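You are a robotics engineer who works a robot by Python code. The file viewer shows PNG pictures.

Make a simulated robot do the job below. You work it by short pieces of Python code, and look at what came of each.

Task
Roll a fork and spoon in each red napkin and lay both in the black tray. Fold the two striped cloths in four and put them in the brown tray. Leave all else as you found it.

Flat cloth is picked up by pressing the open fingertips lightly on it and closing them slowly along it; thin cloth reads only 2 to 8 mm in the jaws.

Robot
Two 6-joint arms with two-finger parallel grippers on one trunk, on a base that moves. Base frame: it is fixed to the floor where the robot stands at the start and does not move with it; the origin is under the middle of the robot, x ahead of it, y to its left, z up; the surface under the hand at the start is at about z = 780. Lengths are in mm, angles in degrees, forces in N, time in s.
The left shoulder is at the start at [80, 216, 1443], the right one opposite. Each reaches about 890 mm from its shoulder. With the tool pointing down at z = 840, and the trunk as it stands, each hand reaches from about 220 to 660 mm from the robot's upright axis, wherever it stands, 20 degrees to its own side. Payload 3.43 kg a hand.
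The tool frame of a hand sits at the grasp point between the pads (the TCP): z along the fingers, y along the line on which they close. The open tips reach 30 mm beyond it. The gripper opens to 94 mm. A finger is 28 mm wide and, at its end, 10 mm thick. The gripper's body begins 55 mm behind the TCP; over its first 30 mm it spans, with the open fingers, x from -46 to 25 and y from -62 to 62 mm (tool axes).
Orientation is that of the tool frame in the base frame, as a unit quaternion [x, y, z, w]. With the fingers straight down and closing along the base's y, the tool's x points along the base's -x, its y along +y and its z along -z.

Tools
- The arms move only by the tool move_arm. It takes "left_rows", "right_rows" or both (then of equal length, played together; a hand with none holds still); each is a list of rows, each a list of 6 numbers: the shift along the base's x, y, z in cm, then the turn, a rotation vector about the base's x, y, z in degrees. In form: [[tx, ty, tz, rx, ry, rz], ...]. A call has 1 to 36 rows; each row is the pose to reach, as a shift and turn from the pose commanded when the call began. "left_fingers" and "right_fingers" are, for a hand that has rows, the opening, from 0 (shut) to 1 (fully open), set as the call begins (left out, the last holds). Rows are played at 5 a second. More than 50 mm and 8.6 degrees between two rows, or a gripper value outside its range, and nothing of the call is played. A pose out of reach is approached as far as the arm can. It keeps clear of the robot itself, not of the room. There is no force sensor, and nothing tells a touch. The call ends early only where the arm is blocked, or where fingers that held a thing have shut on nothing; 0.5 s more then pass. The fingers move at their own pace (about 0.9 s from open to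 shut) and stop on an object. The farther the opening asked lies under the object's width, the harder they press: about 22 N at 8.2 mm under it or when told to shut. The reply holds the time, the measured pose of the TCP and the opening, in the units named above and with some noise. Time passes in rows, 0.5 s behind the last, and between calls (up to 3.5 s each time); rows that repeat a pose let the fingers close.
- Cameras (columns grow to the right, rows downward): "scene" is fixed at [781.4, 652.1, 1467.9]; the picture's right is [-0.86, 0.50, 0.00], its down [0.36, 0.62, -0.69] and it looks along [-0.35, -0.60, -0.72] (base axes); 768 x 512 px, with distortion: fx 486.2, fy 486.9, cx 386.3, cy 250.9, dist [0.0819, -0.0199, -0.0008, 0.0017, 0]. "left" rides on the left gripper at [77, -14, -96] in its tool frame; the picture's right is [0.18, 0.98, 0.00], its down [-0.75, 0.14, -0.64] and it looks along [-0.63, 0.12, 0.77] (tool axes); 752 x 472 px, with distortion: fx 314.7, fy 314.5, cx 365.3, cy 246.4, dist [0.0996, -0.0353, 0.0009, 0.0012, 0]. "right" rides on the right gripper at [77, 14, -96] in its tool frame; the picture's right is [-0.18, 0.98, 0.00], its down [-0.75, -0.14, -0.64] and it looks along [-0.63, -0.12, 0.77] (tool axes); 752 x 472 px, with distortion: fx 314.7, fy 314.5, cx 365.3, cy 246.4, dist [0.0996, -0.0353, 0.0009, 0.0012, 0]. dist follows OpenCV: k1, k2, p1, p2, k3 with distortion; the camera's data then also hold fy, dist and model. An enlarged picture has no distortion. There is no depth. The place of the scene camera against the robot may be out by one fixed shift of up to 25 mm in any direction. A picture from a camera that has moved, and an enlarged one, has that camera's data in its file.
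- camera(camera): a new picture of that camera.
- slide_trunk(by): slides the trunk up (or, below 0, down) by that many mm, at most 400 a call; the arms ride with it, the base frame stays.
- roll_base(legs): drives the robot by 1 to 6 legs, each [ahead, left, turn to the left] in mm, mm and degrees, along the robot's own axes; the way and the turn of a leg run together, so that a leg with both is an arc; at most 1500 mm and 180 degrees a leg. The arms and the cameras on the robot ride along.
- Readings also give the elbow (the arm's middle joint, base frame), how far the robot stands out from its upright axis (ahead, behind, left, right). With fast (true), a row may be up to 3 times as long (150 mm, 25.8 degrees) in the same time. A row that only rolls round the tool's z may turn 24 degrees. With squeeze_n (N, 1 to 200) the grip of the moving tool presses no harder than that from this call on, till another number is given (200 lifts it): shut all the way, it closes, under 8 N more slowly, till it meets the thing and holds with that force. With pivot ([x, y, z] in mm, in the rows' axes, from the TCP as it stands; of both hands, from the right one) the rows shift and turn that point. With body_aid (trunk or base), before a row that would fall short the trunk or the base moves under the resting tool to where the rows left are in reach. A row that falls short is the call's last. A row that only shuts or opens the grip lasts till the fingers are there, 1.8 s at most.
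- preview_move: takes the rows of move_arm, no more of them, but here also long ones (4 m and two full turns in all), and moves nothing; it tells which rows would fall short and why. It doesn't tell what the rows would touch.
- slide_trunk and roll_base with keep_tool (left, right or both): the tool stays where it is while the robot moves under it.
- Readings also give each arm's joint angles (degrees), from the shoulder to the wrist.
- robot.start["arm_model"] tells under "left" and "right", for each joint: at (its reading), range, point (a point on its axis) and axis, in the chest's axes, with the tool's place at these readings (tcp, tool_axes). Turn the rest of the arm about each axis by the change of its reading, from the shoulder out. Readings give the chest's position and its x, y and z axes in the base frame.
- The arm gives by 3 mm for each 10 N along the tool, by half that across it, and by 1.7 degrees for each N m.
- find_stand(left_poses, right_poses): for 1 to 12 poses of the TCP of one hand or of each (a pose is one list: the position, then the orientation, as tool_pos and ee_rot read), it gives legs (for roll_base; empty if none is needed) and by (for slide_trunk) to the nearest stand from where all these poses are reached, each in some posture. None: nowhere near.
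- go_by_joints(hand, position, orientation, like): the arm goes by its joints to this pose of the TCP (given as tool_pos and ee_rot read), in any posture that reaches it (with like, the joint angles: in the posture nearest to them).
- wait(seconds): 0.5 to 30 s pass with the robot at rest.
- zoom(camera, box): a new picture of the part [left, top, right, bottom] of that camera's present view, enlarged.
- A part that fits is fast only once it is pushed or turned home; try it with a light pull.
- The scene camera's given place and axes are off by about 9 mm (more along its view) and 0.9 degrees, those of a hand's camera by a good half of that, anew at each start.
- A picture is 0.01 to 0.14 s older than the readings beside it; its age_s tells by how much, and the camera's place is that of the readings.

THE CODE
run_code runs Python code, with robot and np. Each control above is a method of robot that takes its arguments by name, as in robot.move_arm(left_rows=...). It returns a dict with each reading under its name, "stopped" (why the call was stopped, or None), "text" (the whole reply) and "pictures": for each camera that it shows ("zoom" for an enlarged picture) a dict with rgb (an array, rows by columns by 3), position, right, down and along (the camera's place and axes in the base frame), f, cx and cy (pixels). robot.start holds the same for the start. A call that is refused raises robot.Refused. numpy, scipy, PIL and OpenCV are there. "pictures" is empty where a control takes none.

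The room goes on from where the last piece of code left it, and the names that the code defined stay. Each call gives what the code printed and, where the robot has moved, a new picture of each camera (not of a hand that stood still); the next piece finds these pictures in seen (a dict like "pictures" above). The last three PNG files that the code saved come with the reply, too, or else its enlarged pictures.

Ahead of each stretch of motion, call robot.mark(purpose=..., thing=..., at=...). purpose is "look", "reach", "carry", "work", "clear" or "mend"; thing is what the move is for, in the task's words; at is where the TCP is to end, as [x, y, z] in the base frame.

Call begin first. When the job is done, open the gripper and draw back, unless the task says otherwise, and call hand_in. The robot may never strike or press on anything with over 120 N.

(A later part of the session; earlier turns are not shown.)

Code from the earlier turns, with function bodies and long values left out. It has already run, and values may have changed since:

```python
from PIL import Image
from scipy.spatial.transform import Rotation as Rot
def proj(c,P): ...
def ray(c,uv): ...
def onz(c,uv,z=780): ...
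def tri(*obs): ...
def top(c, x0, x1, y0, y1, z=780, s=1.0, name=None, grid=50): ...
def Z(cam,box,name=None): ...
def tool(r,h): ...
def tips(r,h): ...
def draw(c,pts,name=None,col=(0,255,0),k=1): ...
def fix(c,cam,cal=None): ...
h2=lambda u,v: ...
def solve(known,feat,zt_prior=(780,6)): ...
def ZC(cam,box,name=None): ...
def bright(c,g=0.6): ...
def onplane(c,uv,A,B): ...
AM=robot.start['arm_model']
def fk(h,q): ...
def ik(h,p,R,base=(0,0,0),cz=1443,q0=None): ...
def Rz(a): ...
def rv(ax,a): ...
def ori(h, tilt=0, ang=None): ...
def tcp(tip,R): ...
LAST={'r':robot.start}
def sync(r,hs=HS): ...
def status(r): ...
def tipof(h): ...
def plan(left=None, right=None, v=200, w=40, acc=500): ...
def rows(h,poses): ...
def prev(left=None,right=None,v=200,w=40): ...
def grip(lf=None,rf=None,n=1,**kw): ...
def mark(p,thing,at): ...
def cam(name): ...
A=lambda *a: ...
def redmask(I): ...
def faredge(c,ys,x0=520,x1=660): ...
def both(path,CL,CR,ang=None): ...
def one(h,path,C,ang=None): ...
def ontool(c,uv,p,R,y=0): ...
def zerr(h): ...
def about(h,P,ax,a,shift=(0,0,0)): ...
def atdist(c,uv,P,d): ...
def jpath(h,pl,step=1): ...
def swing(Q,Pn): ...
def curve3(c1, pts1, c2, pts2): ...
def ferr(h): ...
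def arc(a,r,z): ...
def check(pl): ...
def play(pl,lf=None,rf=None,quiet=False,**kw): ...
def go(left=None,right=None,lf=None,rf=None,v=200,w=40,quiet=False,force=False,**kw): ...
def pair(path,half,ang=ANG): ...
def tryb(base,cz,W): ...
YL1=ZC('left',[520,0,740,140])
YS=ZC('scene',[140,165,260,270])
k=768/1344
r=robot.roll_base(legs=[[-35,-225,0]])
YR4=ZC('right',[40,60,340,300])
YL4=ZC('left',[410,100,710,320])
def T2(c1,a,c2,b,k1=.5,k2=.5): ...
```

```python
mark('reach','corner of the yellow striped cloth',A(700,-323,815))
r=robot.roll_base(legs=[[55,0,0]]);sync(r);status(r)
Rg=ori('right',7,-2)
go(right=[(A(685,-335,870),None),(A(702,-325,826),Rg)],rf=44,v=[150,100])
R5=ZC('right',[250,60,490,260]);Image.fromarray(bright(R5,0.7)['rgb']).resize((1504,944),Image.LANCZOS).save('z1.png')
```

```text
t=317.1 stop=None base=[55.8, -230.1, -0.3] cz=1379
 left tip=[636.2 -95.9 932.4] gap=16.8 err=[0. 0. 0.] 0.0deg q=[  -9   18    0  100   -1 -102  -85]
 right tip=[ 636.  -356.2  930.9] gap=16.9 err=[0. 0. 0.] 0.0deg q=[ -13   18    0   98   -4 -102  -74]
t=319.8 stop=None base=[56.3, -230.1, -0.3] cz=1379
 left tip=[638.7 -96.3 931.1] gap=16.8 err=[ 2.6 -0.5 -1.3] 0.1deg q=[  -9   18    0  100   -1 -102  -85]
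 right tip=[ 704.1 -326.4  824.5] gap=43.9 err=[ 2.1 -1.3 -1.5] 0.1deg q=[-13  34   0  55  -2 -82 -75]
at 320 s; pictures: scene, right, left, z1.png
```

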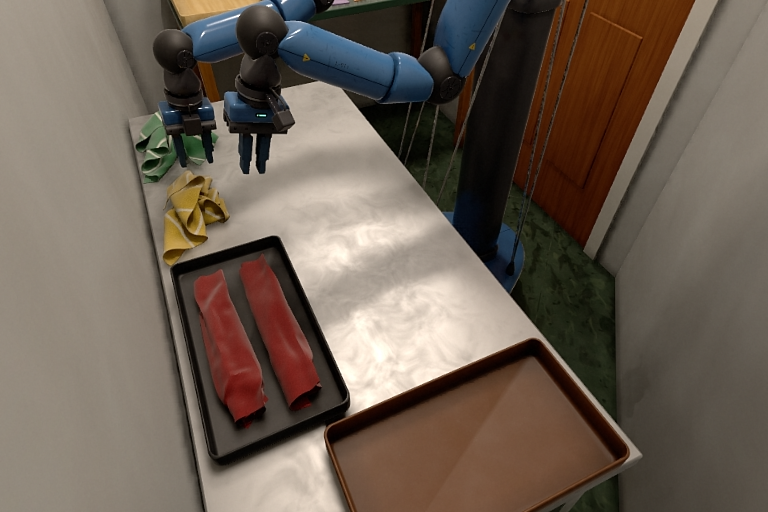

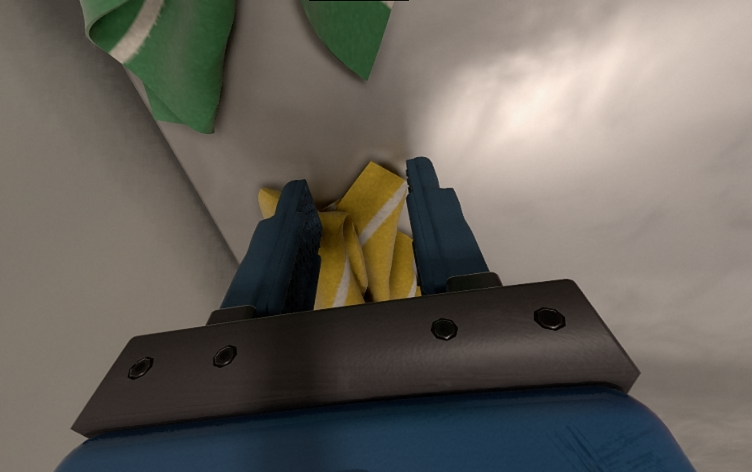

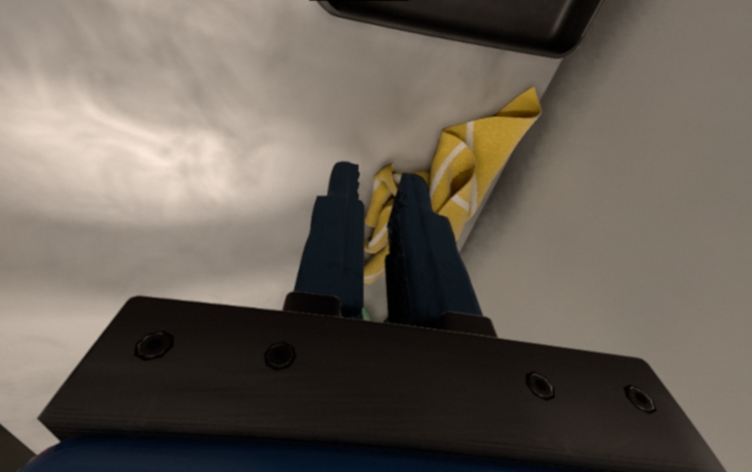

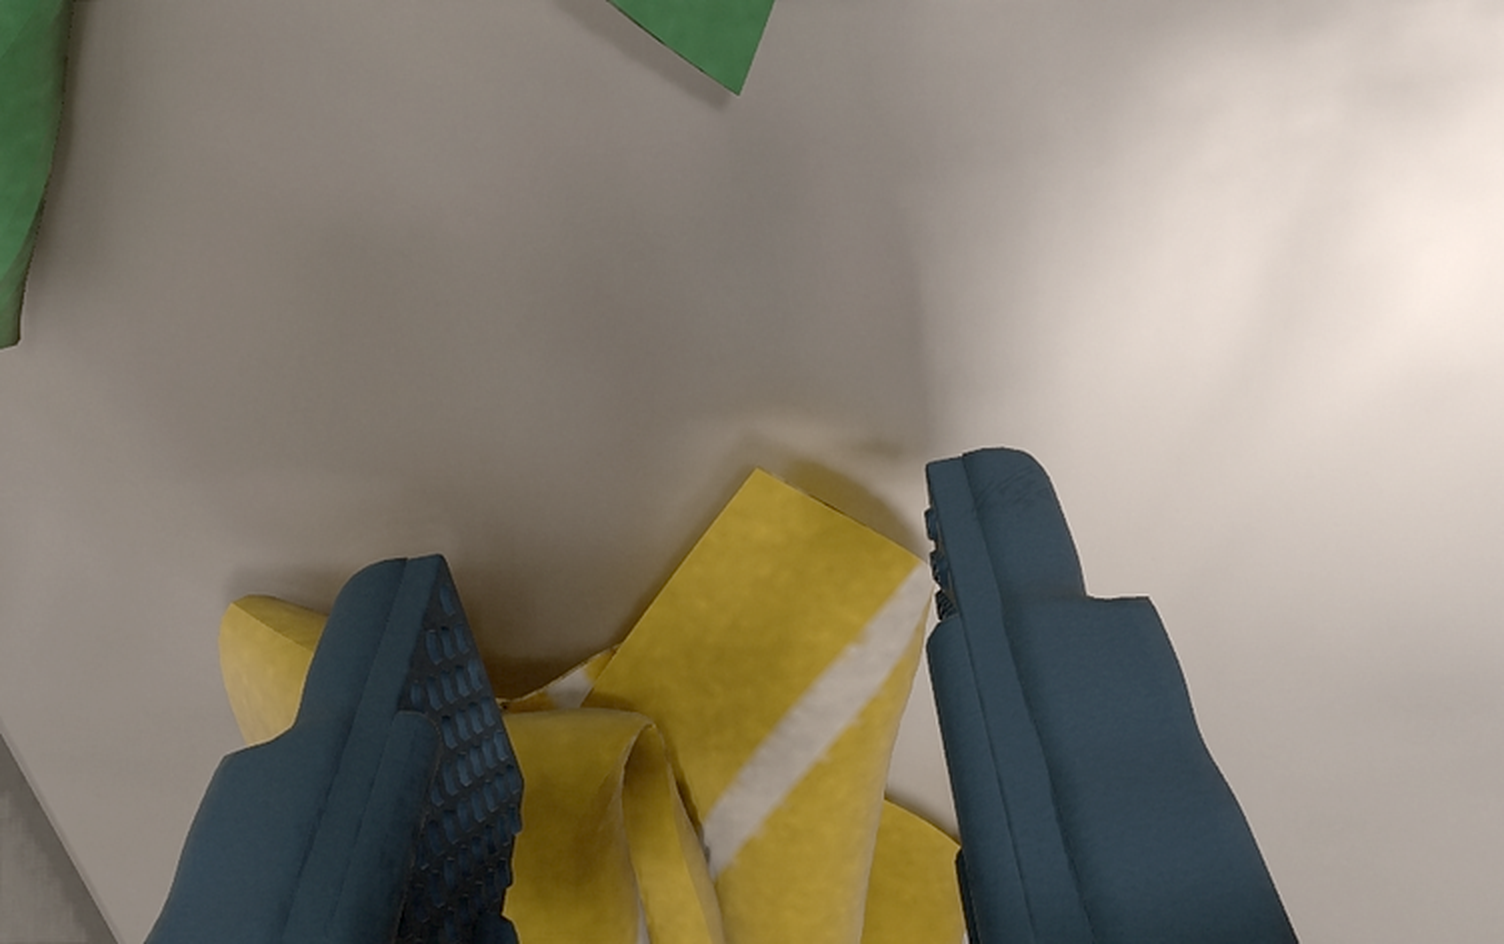

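```python
sync(LAST['r'])
C3=T2(R5,(757,468),YL1,(240,660));S3=T2(R5,(922,575),YL1,(195,522));T2(R5,(757,468),YR4,(1135,360))
T2(R5,(652,725),YL1,(520,568))
print(onz(R5,[(570/2,680/2),(615/2,647/2)],782))
```

```text
[ 704.8 -325.7  786.8] 0.6
[ 688.  -309.1  786.9] 0.8
[ 705.7 -323.7  785.4] 0.8
[ 719.  -306.9  809. ] 0.5
[[ 737.9 -297.2  782. ]
 [ 730.3 -301.3  782. ]]
at 320 s; pictures: none, as the robot has not moved
```

```python
Rg=ori('right',0.5,-1)
mark('reach','corner of the yellow striped cloth',tcp(A(705,-321,781),Rg))
go(right=[(A(705,-323,800),Rg),(A(705,-321,781.0),Rg)],v=[70,35])
assert zerr('right')<2
mark('work','pinch the corner of the yellow striped cloth',tcp(A(705,-321,781),Rg))
grip(rf=0,squeeze_n=20)
R6=ZC('right',[270,90,450,240]);Image.fromarray(bright(R6,0.7)['rgb']).save('z1.png')
```

```text
t=321.7 stop=None base=[56.3, -230.1, -0.3] cz=1379
 left tip=[638.7 -96.2 931. ] gap=16.8 err=[ 0.   0.1 -0.1] 0.0deg q=[  -9   18    0  100   -1 -102  -85]
 right tip=[ 704.9 -320.9  781. ] gap=43.9 err=[0.1 0.1 0. ] 0.3deg q=[-13  52   0  14   0 -65 -76]
t=322.9 stop=None base=[56.3, -230.1, -0.3] cz=1379
 left tip=[638.8 -96.2 931. ] gap=16.8 err=[ 0.1  0.1 -0.1] 0.0deg q=[  -9   18    0  100   -1 -102  -85]
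 right tip=[ 705.2 -320.6  781.4] gap=2.2 err=[0.4 0.4 0.4] 0.3deg q=[-13  52   0  14   0 -65 -76]
at 323 s; pictures: scene, right, z1.png
```

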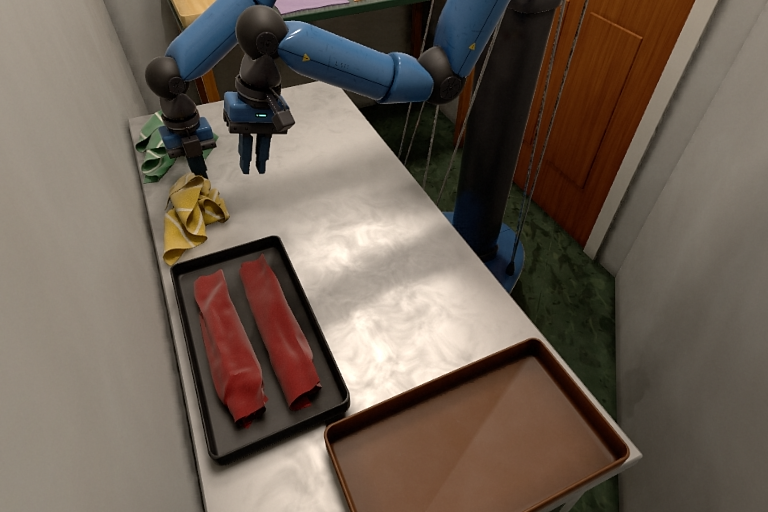

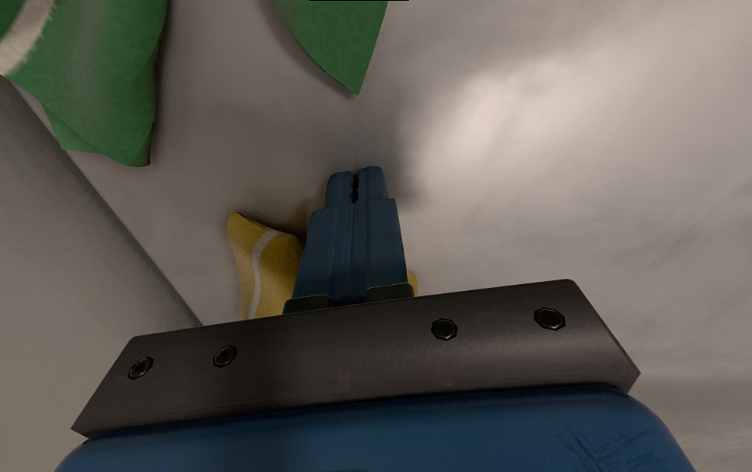

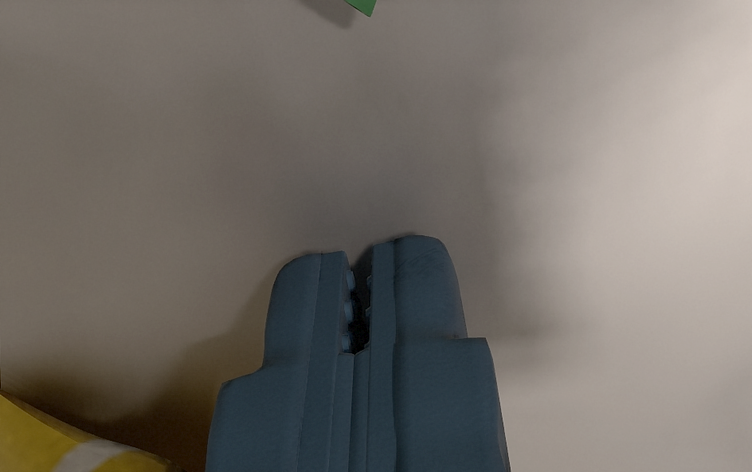

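```python
mark('work','lift the yellow striped cloth by a corner',tcp(A(620,-290,960),ori('right',25,-3)))
go(right=[(A(700,-316,815),ori('right',4,-1)),(A(665,-300,890),ori('right',14,-2)),(A(620,-290,960),ori('right',25,-3))],
   left=[(A(625,-80,935),None),(A(570,-20,945),ori('left',22,-5)),(A(520,20,950),ori('left',28,-5))],v=[70,130,130],squeeze_n=200)
s=ZC('scene',[140,60,360,280]);Image.fromarray(bright(s,0.8)['rgb']).resize((1344,896),Image.LANCZOS).save('z1.png')
```

```text
t=325.9 stop=None base=[56.3, -230.1, -0.3] cz=1379
 left tip=[520.1  20.2 950.3] gap=16.8 err=[0.1 0.3 0.3] 0.2deg q=[  10   -8    0  131    7  -96 -102]
 right tip=[ 620.  -289.6  960.4] gap=2.2 err=[0.1 0.4 0.4] 0.2deg q=[-23  15   0 107 -11 -99 -68]
at 326 s; pictures: scene, right, left, z1.png
```

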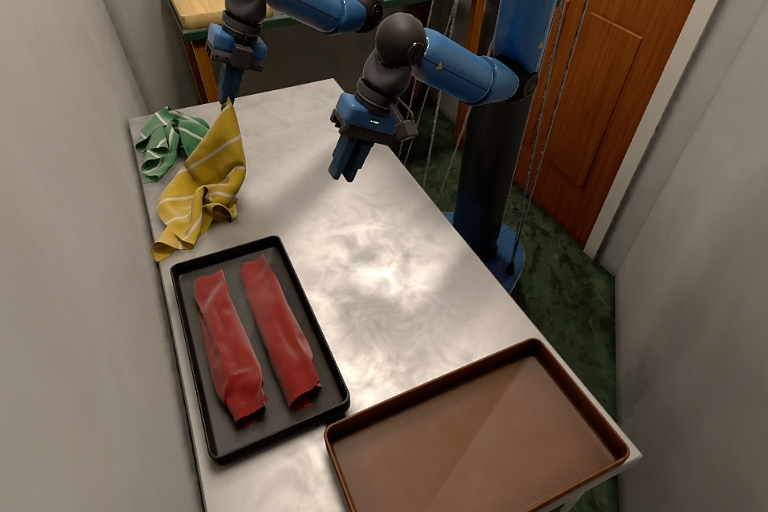

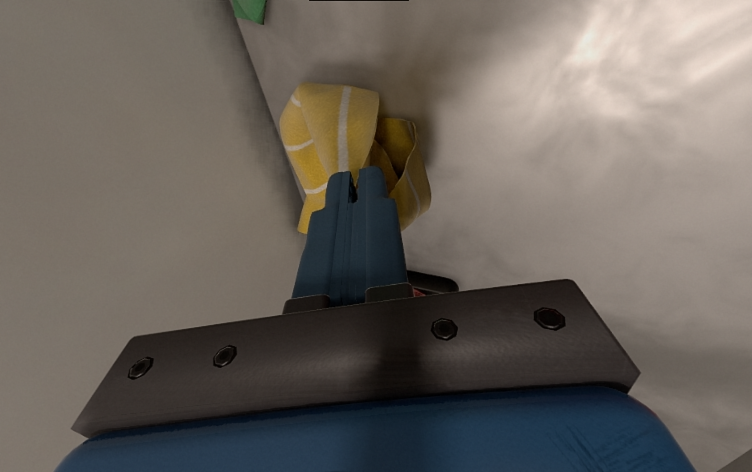

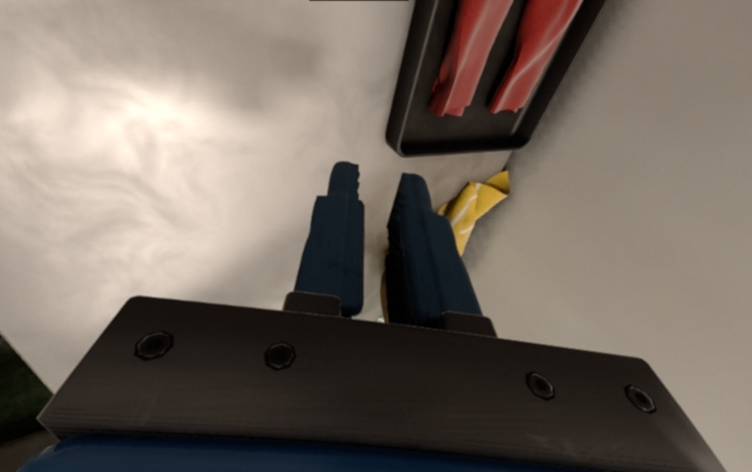

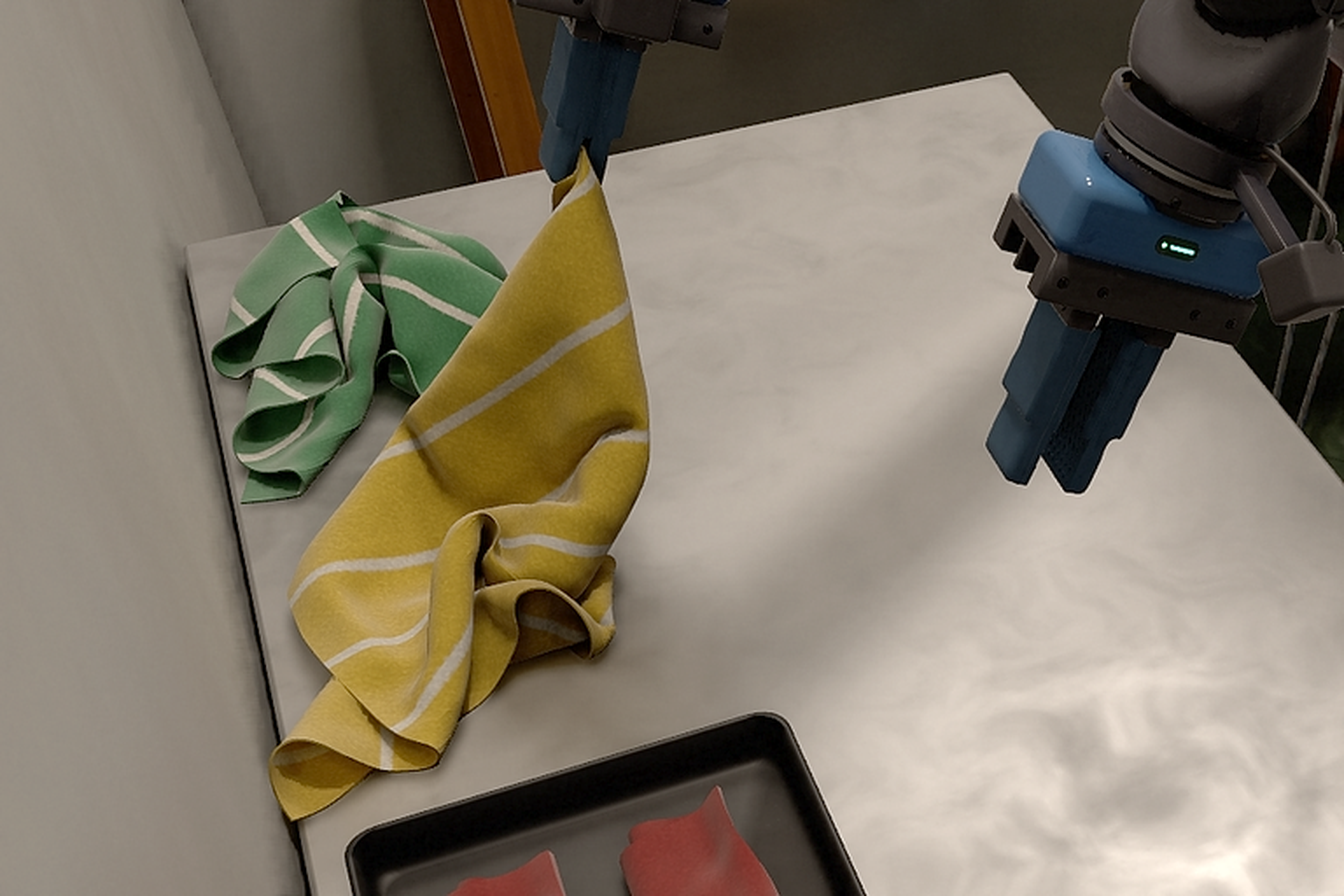

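```python
W=[(A(575,-300,1060),ori('right',40,-3)),(A(545,-310,1150),ori('right',55,-3)),(A(535,-315,1230),ori('right',68,-3))]
pl=plan(right=W,v=140);print(check(pl));jpath('right',pl,2)
```

```text
(False, 'right hand would fall short: row 10, 11, 12, 13 (row 10: joint 3 at its end (1 is at the shoulder); short by 16.0 mm and 3.0 degrees; the last pose is in reach with the trunk moved by 100.0 mm; with body_aid the robot looks for a place from which the rows are in reach)')
right [ 605. -290.  992.] [-24  14   0 108 -11 -99 -68] 0.0
right [ 584. -293. 1029.] [ -25   11    0  118  -14 -101  -68] 0.0
right [ 559. -298. 1076.] [ -28    9    0  129  -19 -102  -69] 0.0
right [ 536. -304. 1124.] [ -32    7    0  138  -25 -102  -71] 0.0
right [ 519. -309. 1172.] [ -35    7    0  146  -31 -101  -73] 0.0
right [ 509. -313. 1221.] [-40  10   0 147 -41 -99 -75] 17.4
right [ 507. -314. 1241.] [-41  12   0 147 -44 -97 -76] 23.8
right [ 507. -314. 1241.] [-41  12   0 147 -44 -97 -76] 23.8
at 326 s; pictures: scene
```

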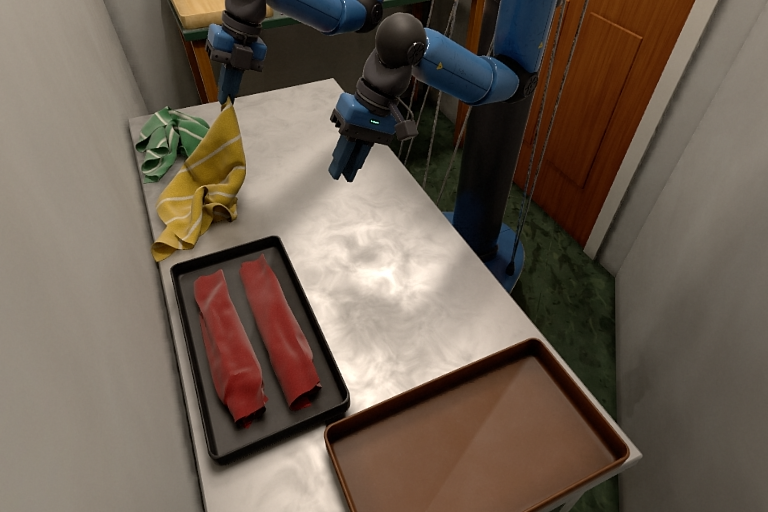

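```python
W=[(A(612,-280,1060),ori('right',42,-3)),(A(610,-275,1150),ori('right',57,-3)),(A(612,-272,1240),ori('right',70,-3))]
mark('work','lift the yellow striped cloth by a corner',tcp(A(512,-272,1240),ori('right',70,-3)))
go(right=W,v=140,quiet=True)
r=robot.roll_base(legs=[[-100,0,0]]);sync(r);status(r)
s=ZC('scene',[170,0,400,230]);Image.fromarray(bright(s,0.8)['rgb']).resize((1344,896),Image.LANCZOS).save('z1.png')
```

```text
t=331.0 stop=None base=[-45.9, -228.5, -0.1] cz=1379
 left tip=[418.1  20.6 950.7] gap=16.8 err=[0. 0. 0.] 0.0deg q=[  10   -8    0  131    7  -96 -102]
 right tip=[ 510.  -271.3 1240.8] gap=2.2 err=[0. 0. 0.] 0.0deg q=[-37  19   0 137 -36 -91 -75]
at 331 s; pictures: scene, right, left, z1.png
```

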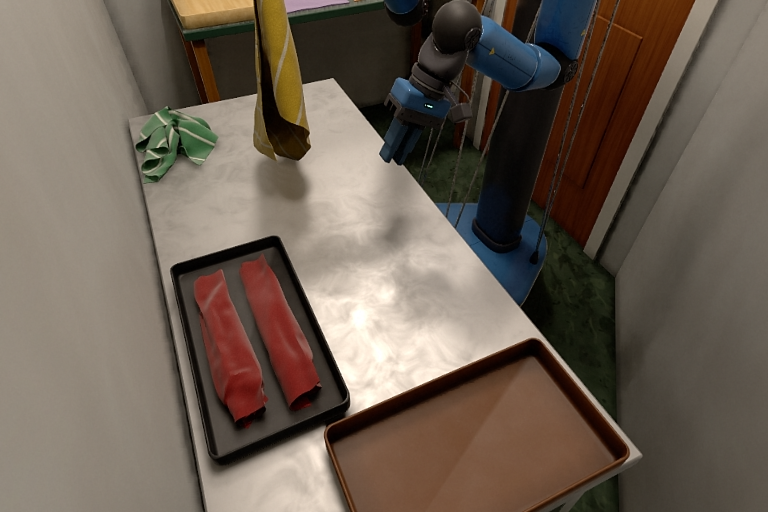

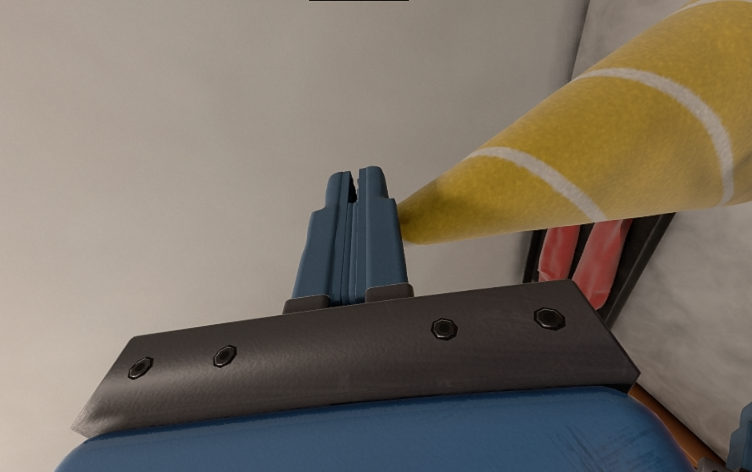

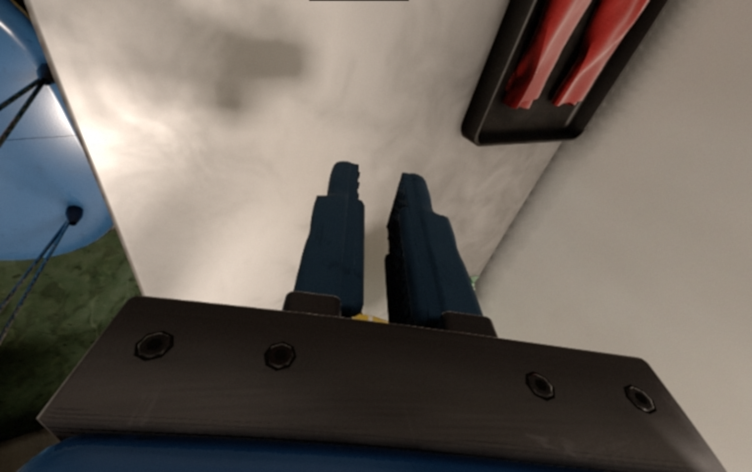

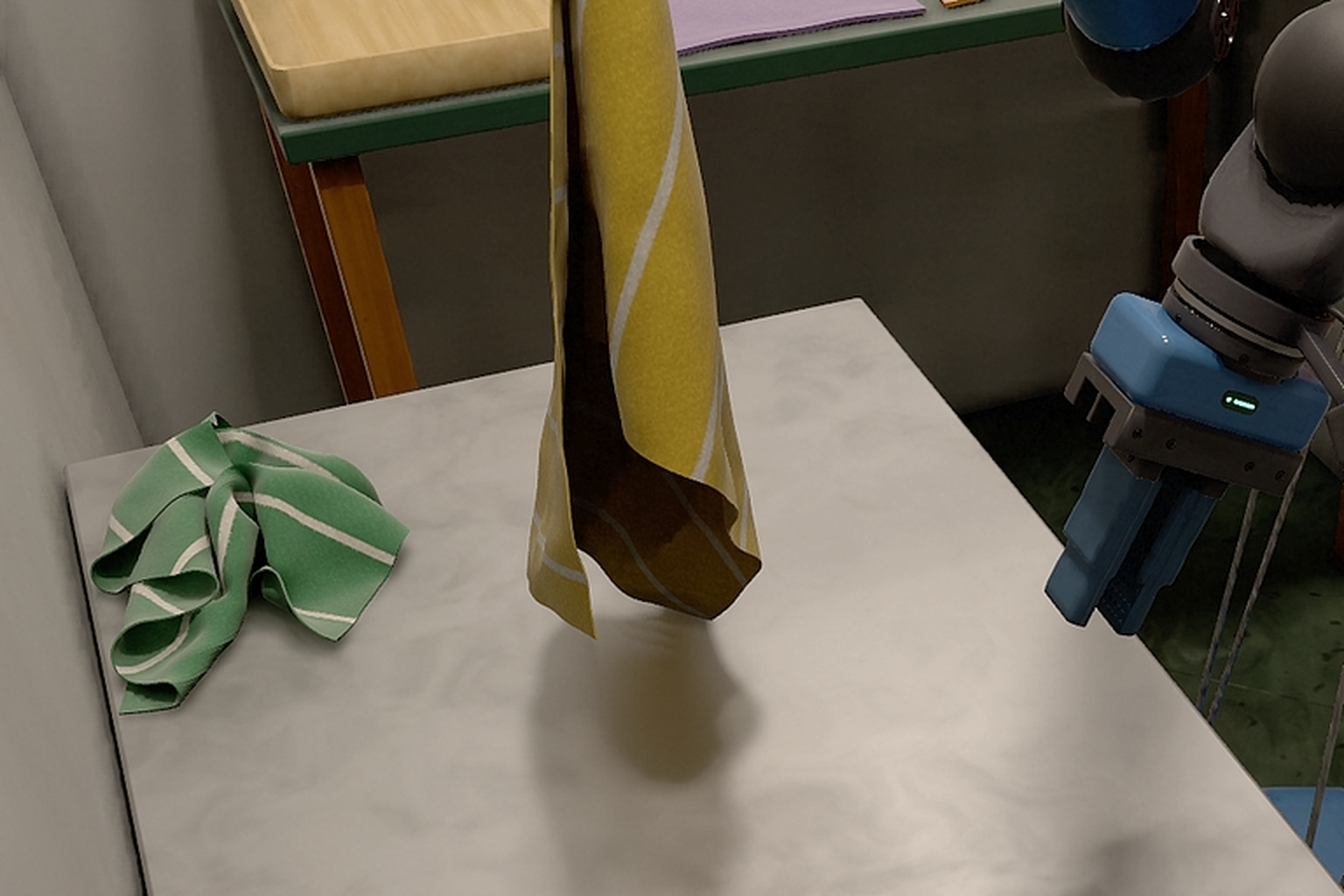

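```python
s=ZC('scene',[225,60,345,175]);Image.fromarray(bright(s,0.55)['rgb']).resize((1344,896),Image.LANCZOS).save('z1.png')
s1=ZC('scene',[225,0,345,90]);Image.fromarray(bright(s1,0.55)['rgb']).resize((1344,896),Image.LANCZOS).save('z2.png')
R7=cam('right');Image.fromarray(bright(R7,0.8)['rgb']).resize((1504,944),Image.LANCZOS).save('z3.png')
```

```text
at 336 s; pictures: z1.png, z2.png, z3.png
```

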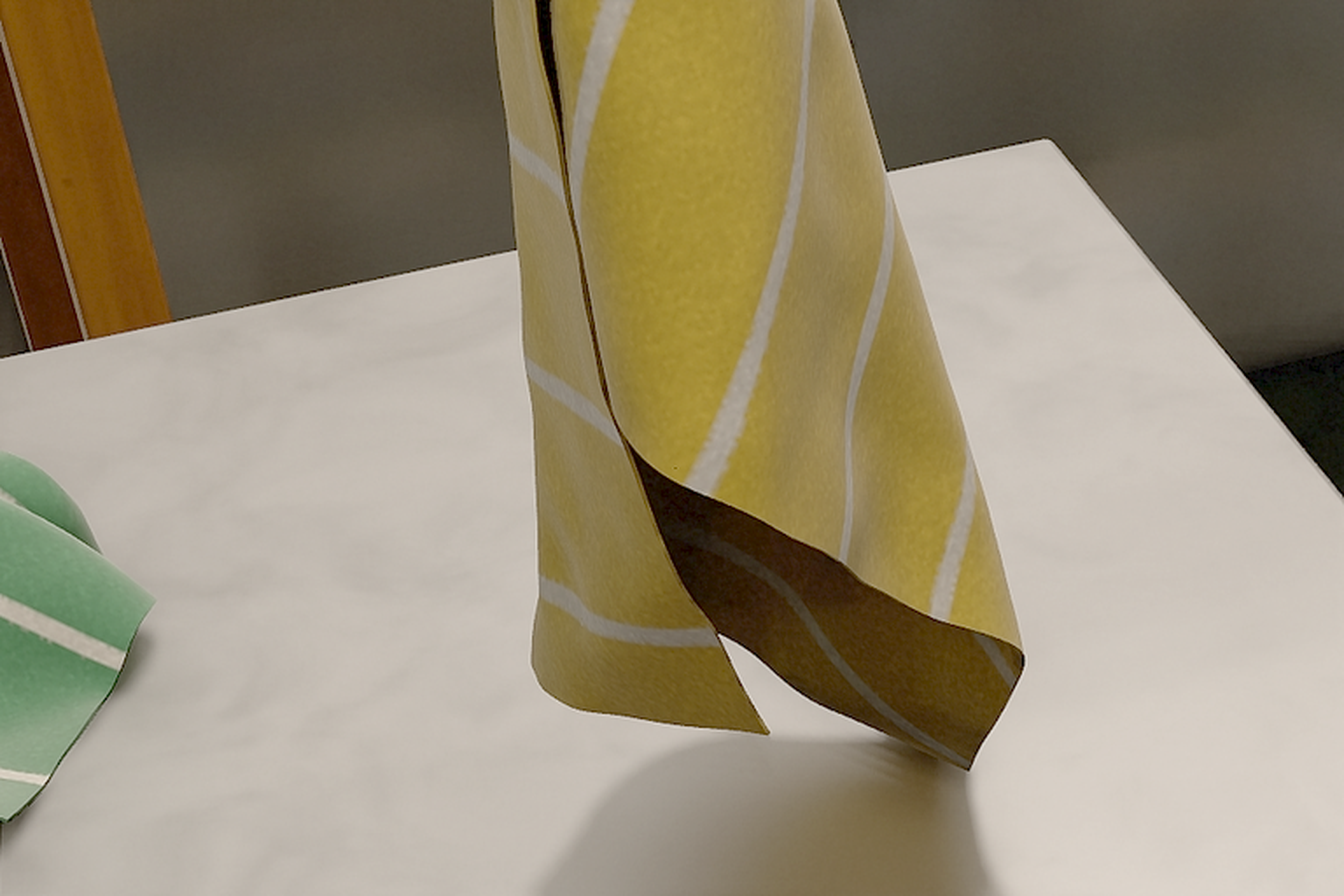

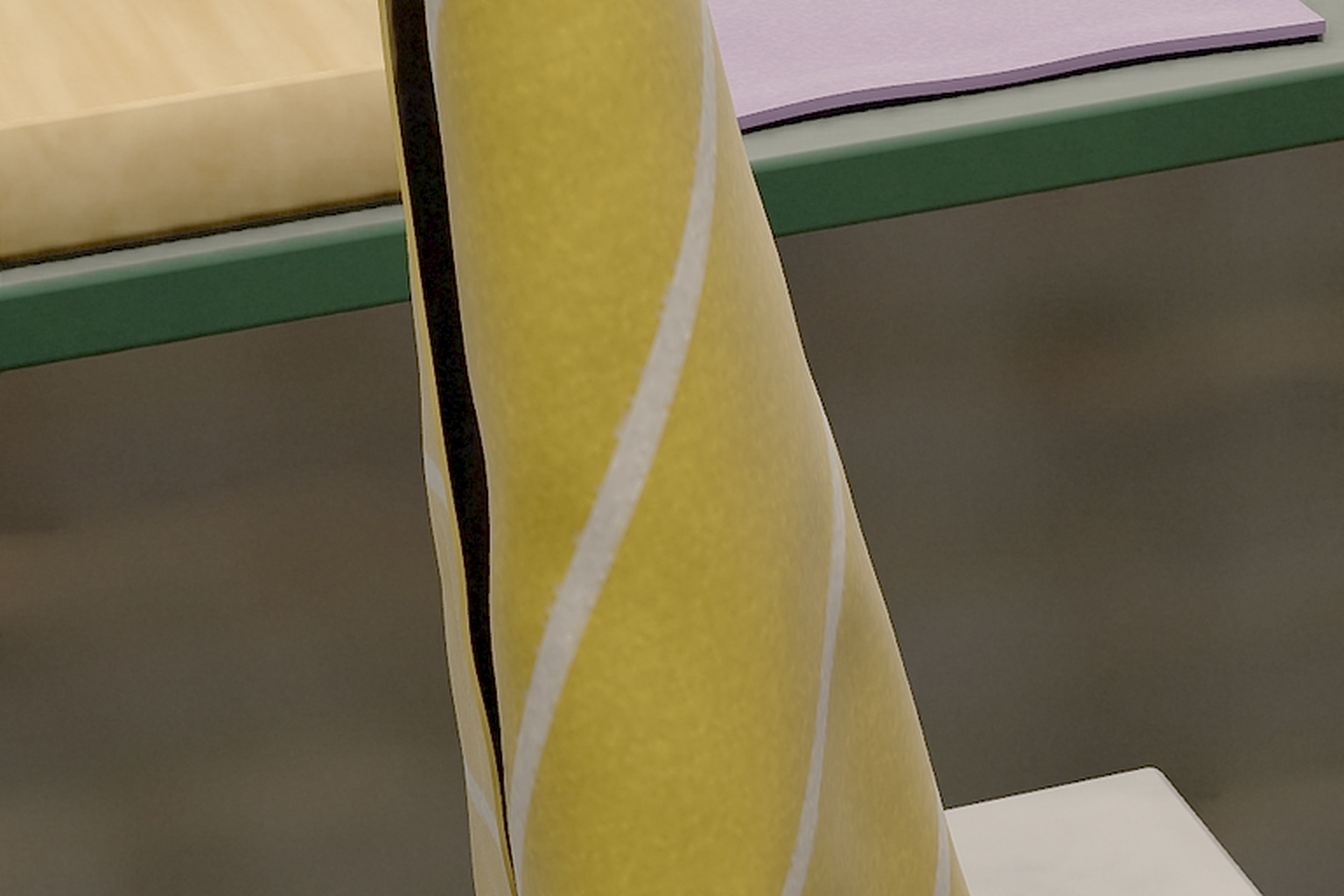

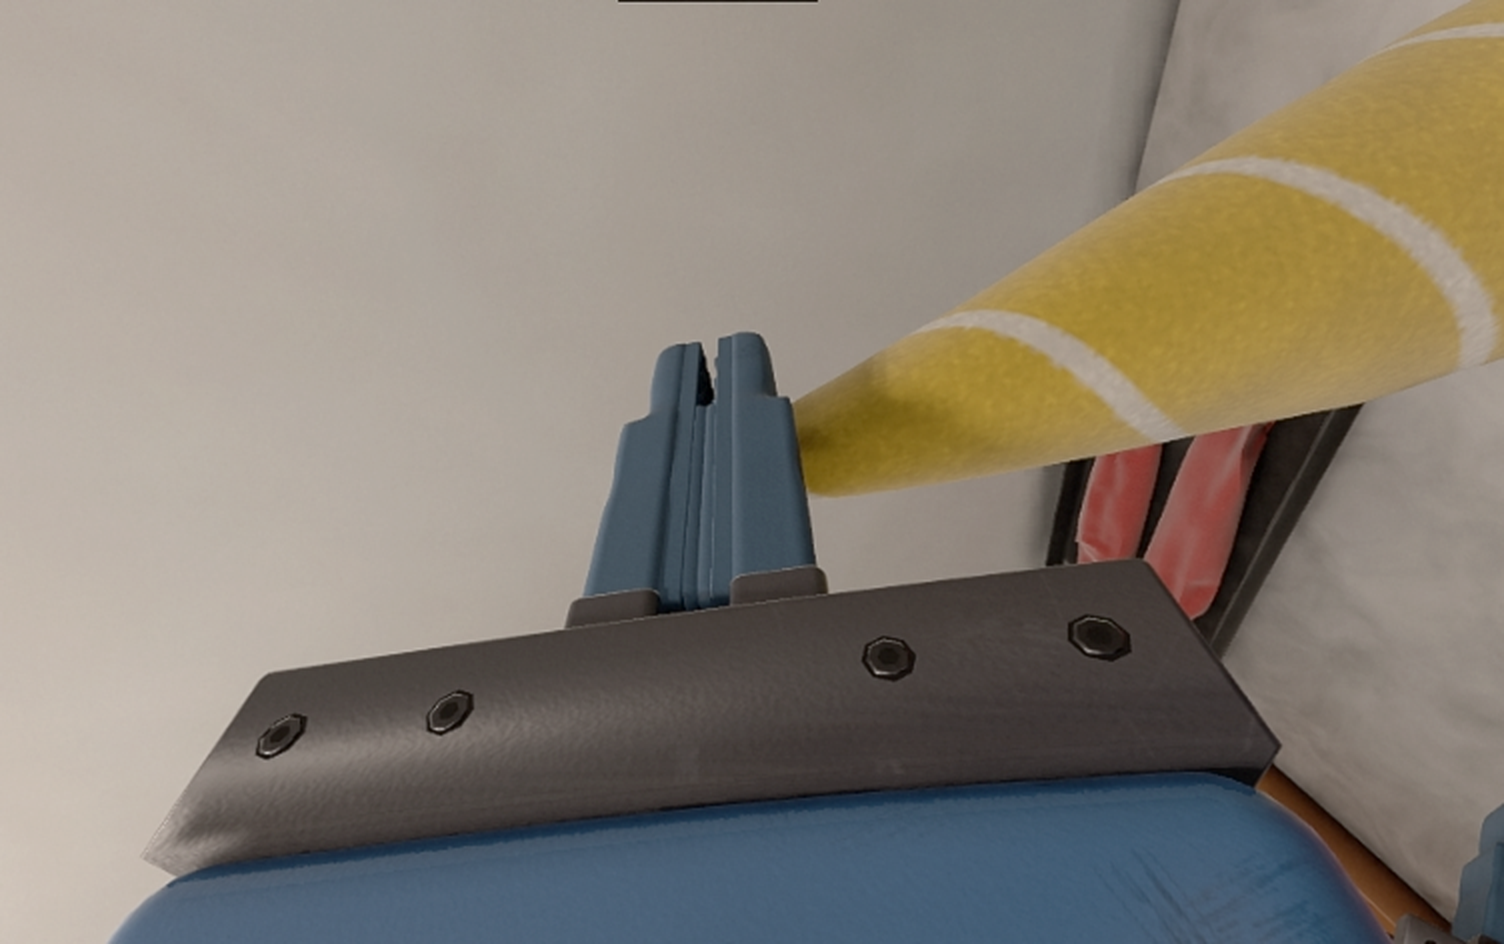

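```python
sync(LAST['r'])
tr=tipof('right')
for d in (385,400,410): print(d,atdist(s,(768*k,735*k),tr,d))
print('C2 on table',onz(s,[(970*k,770*k)],782))
def look(z,up=(0,0,1),camup=True):
    z=np.array(z,float);z/=np.linalg.norm(z);x=np.array(up,float)-z*(np.array(up,float)@z);x/=np.linalg.norm(x)
    if not camup:x=-x
    return Rot.from_matrix(np.c_[x,np.cross(z,x),z])
BASE=lambda:(LAST['r']['robot x, y, heading'][0],LAST['r']['robot x, y, heading'][1],LAST['r']['robot x, y, heading'][2])
def IK(h,t,R,q0=None):
    q,e=ik(h,tcp(t,R),R,BASE(),LAST['r']['chest position'][2],LAST['r'][h+'_joint angles'] if q0 is None else q0);return np.round(q).astype(int),round(e,1)
for z in [(0.75,-0.55,-0.4),(0.6,-0.6,-0.55),(0.5,-0.75,-0.45)]:
    R=look(z);zz=R.apply([0,0,1])
    print(z,IK('left',A(500,-220,850),R),IK('left',A(500,-220,850)-90*zz,R))
```

```text
385 [array([ 594.4,   40. , 1030.6]), array([ 520. , -190.7,  864.4])]
400 [array([ 603.4,   68.1, 1050.8]), array([ 511. , -218.8,  844.2])]
410 [array([ 608.7,   84.5, 1062.7]), array([ 505.7, -235.2,  832.4])]
C2 on table [[ 437.5 -259.2  782. ]]
(0.75, -0.55, -0.4) (array([ -26,   -9,    0,   91,  -10,  -14, -172]), 44.9) (array([ -25,  -22,    0,  108,  -11,  -18, -172]), 52.1)
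(0.6, -0.6, -0.55) (array([ -28,   -7,    0,   94,  -12,  -27, -172]), 77.6) (array([ -27,  -19,    0,  113,  -12,  -34, -172]), 89.0)
(0.5, -0.75, -0.45) (array([ -28,   -8,    0,   88,  -17,  -11, -172]), 111.0) (array([ -26,  -20,    0,  106,  -16,  -16, -172]), 129.0)
at 336 s; pictures: none, as the robot has not moved
```

```python
def dirz(az,pitch): return np.array([np.cos(np.radians(az))*np.cos(np.radians(pitch)),np.sin(np.radians(az))*np.cos(np.radians(pitch)),-np.sin(np.radians(pitch))])
C4=A(511,-219,844);zz=dirz(-40,37);Ra=look(zz,camup=False)
pl=plan(left=[(C4-95*zz,Ra)],v=160);print(check(pl));jpath('left',pl,2)
```

```text
(True, 'every row is in reach')
left [405.  18. 976.] [  10   -7    0  130    8  -96 -101] 0.0
left [410. -10. 968.] [  8  -8   0 128  12 -94 -89] 0.0
left [417. -46. 956.] [  5  -8   0 126  18 -89 -75] 0.0
left [424. -84. 944.] [  2 -10   0 122  24 -80 -62] 0.0
left [ 430. -121.  931.] [ -2 -12   0 118  28 -69 -50] 0.0
left [ 434. -151.  921.] [ -6 -13   0 115  31 -59 -41] 0.0
left [ 435. -155.  919.] [ -7 -13   0 114  31 -57 -39] 0.0
at 336 s; pictures: scene
```

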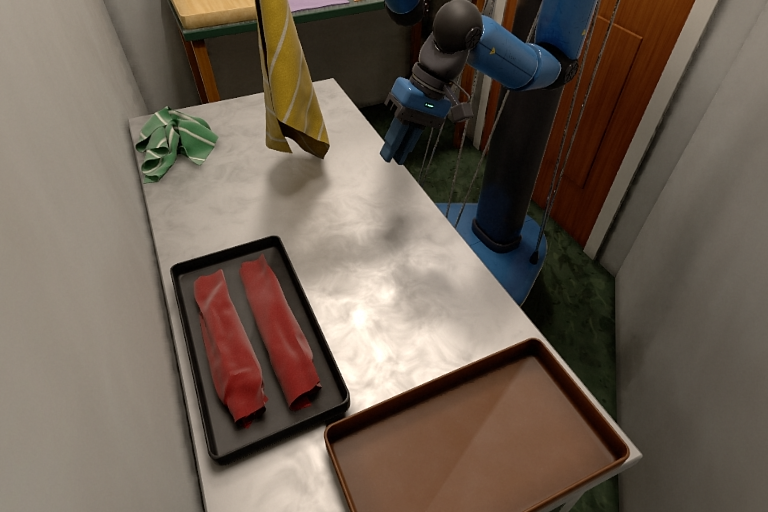

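```python
mark('reach','second corner of the yellow striped cloth',tcp(C4,Ra))
play(pl,lf=36)
L6=cam('left');Image.fromarray(bright(L6,0.7)['rgb'][::-1,::-1]).resize((1504,944),Image.LANCZOS).save('z1.png')
s=ZC('scene',[225,60,345,175]);Image.fromarray(bright(s,0.55)['rgb']).resize((1344,896),Image.LANCZOS).save('z2.png')
```

```text
t=339.5 stop=None base=[-39.7, -228.1, -0.5] cz=1379
 left tip=[ 454.  -169.9  900.6] gap=35.9 err=[ 1.2  0.4 -0.6] 0.3deg q=[ -6 -13   0 114  32 -58 -40]
 right tip=[ 511.6 -271.2 1240.2] gap=2.2 err=[ 1.6  0.1 -0.5] 0.2deg q=[-37  19   0 137 -36 -91 -75]
at 340 s; pictures: scene, left, z1.png, z2.png
```

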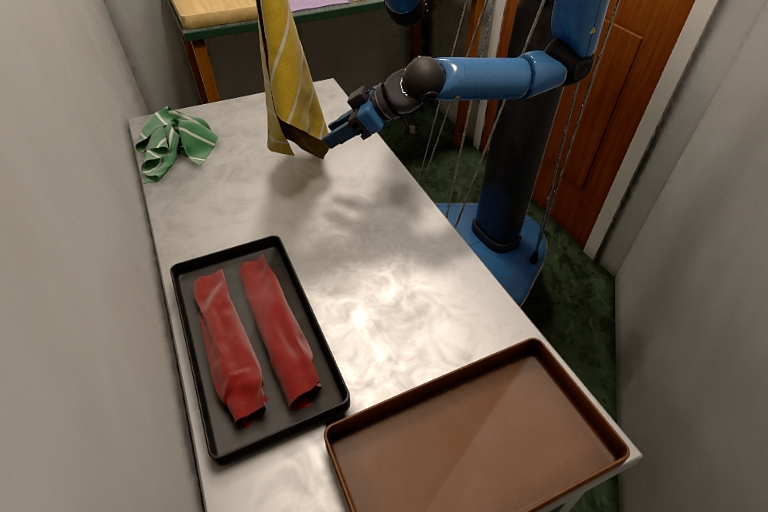

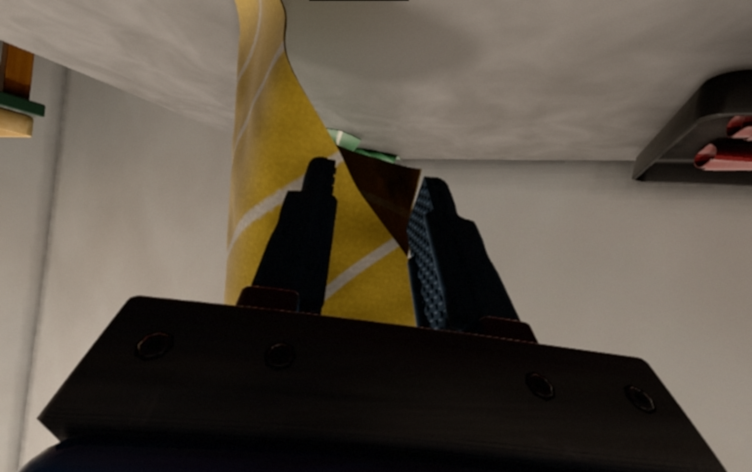

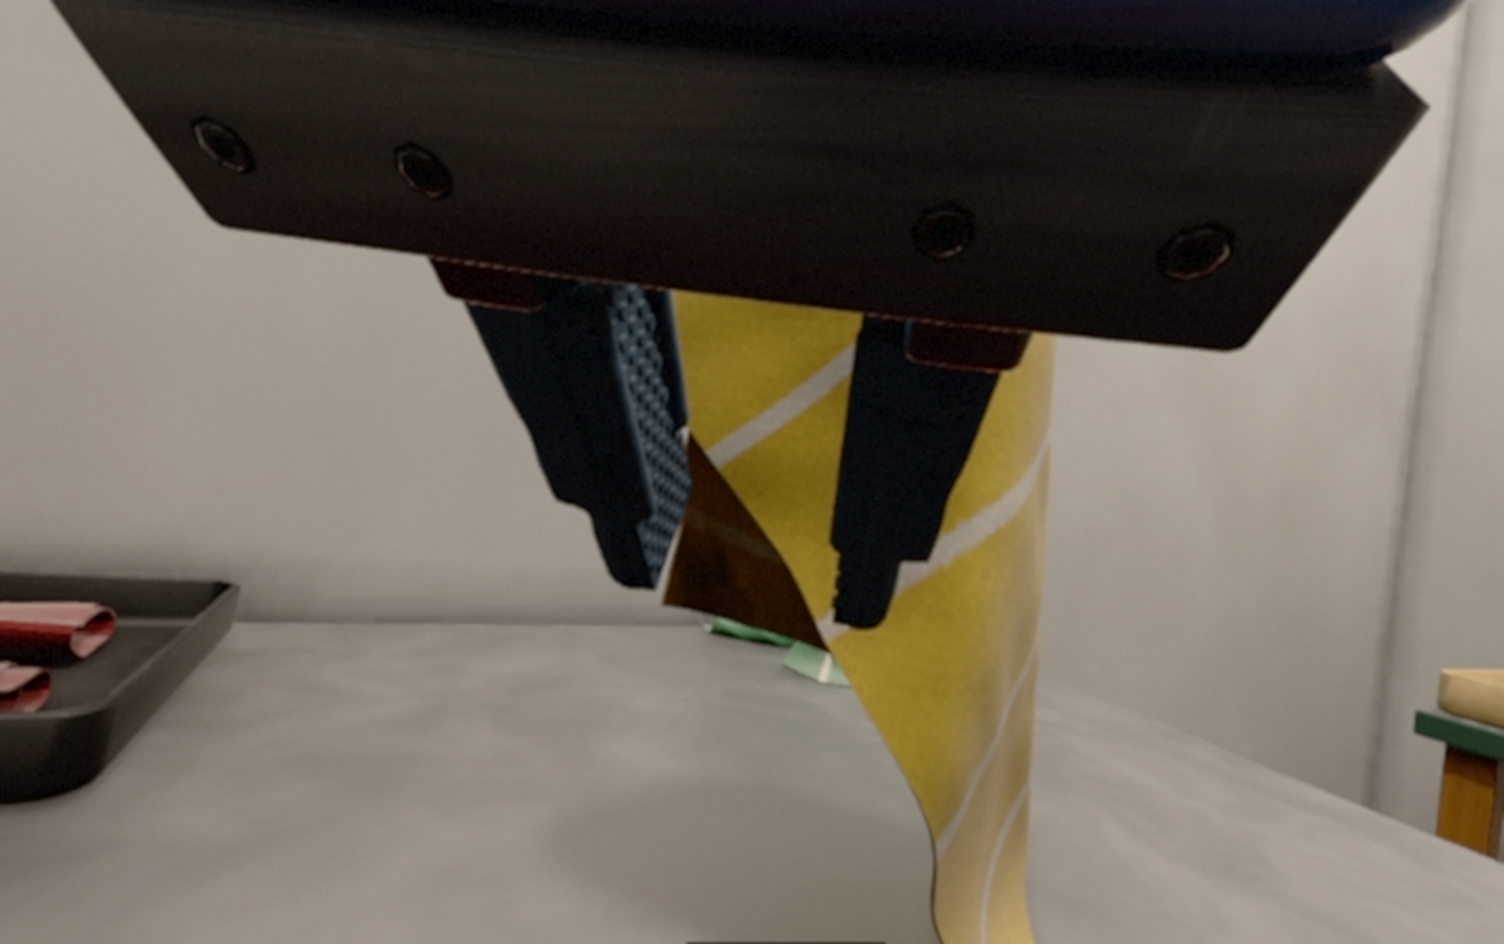

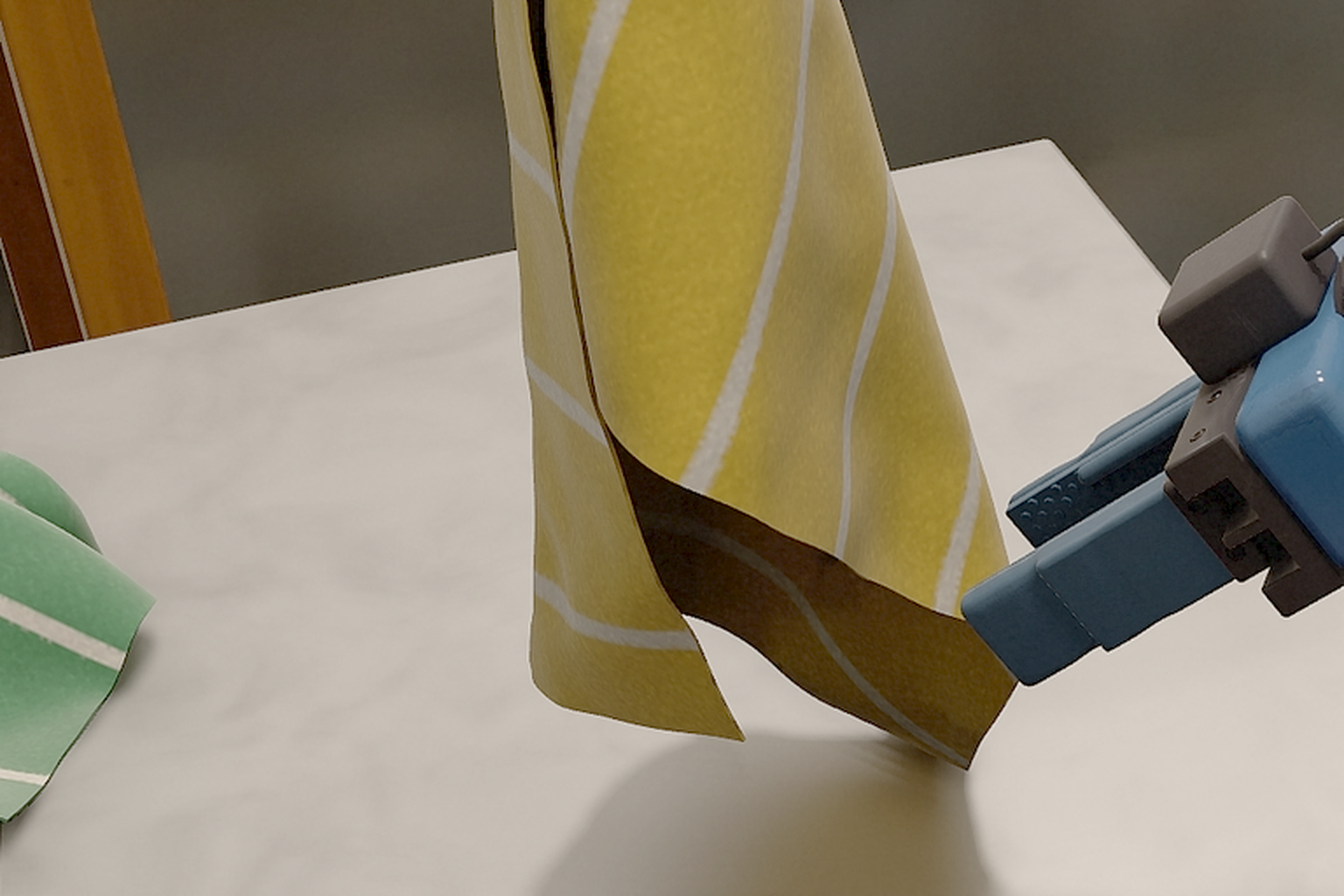

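```python
L6=ZC('left',[300,110,460,280]);Image.fromarray(bright(L6,0.5)['rgb']).resize((1504,944),Image.LANCZOS).save('z1.png')
s=ZC('scene',[225,60,345,175]);Image.fromarray(bright(s,0.55)['rgb']).resize((1344,896),Image.LANCZOS).save('z2.png')
```

```text
at 340 s; pictures: z1.png, z2.png
```

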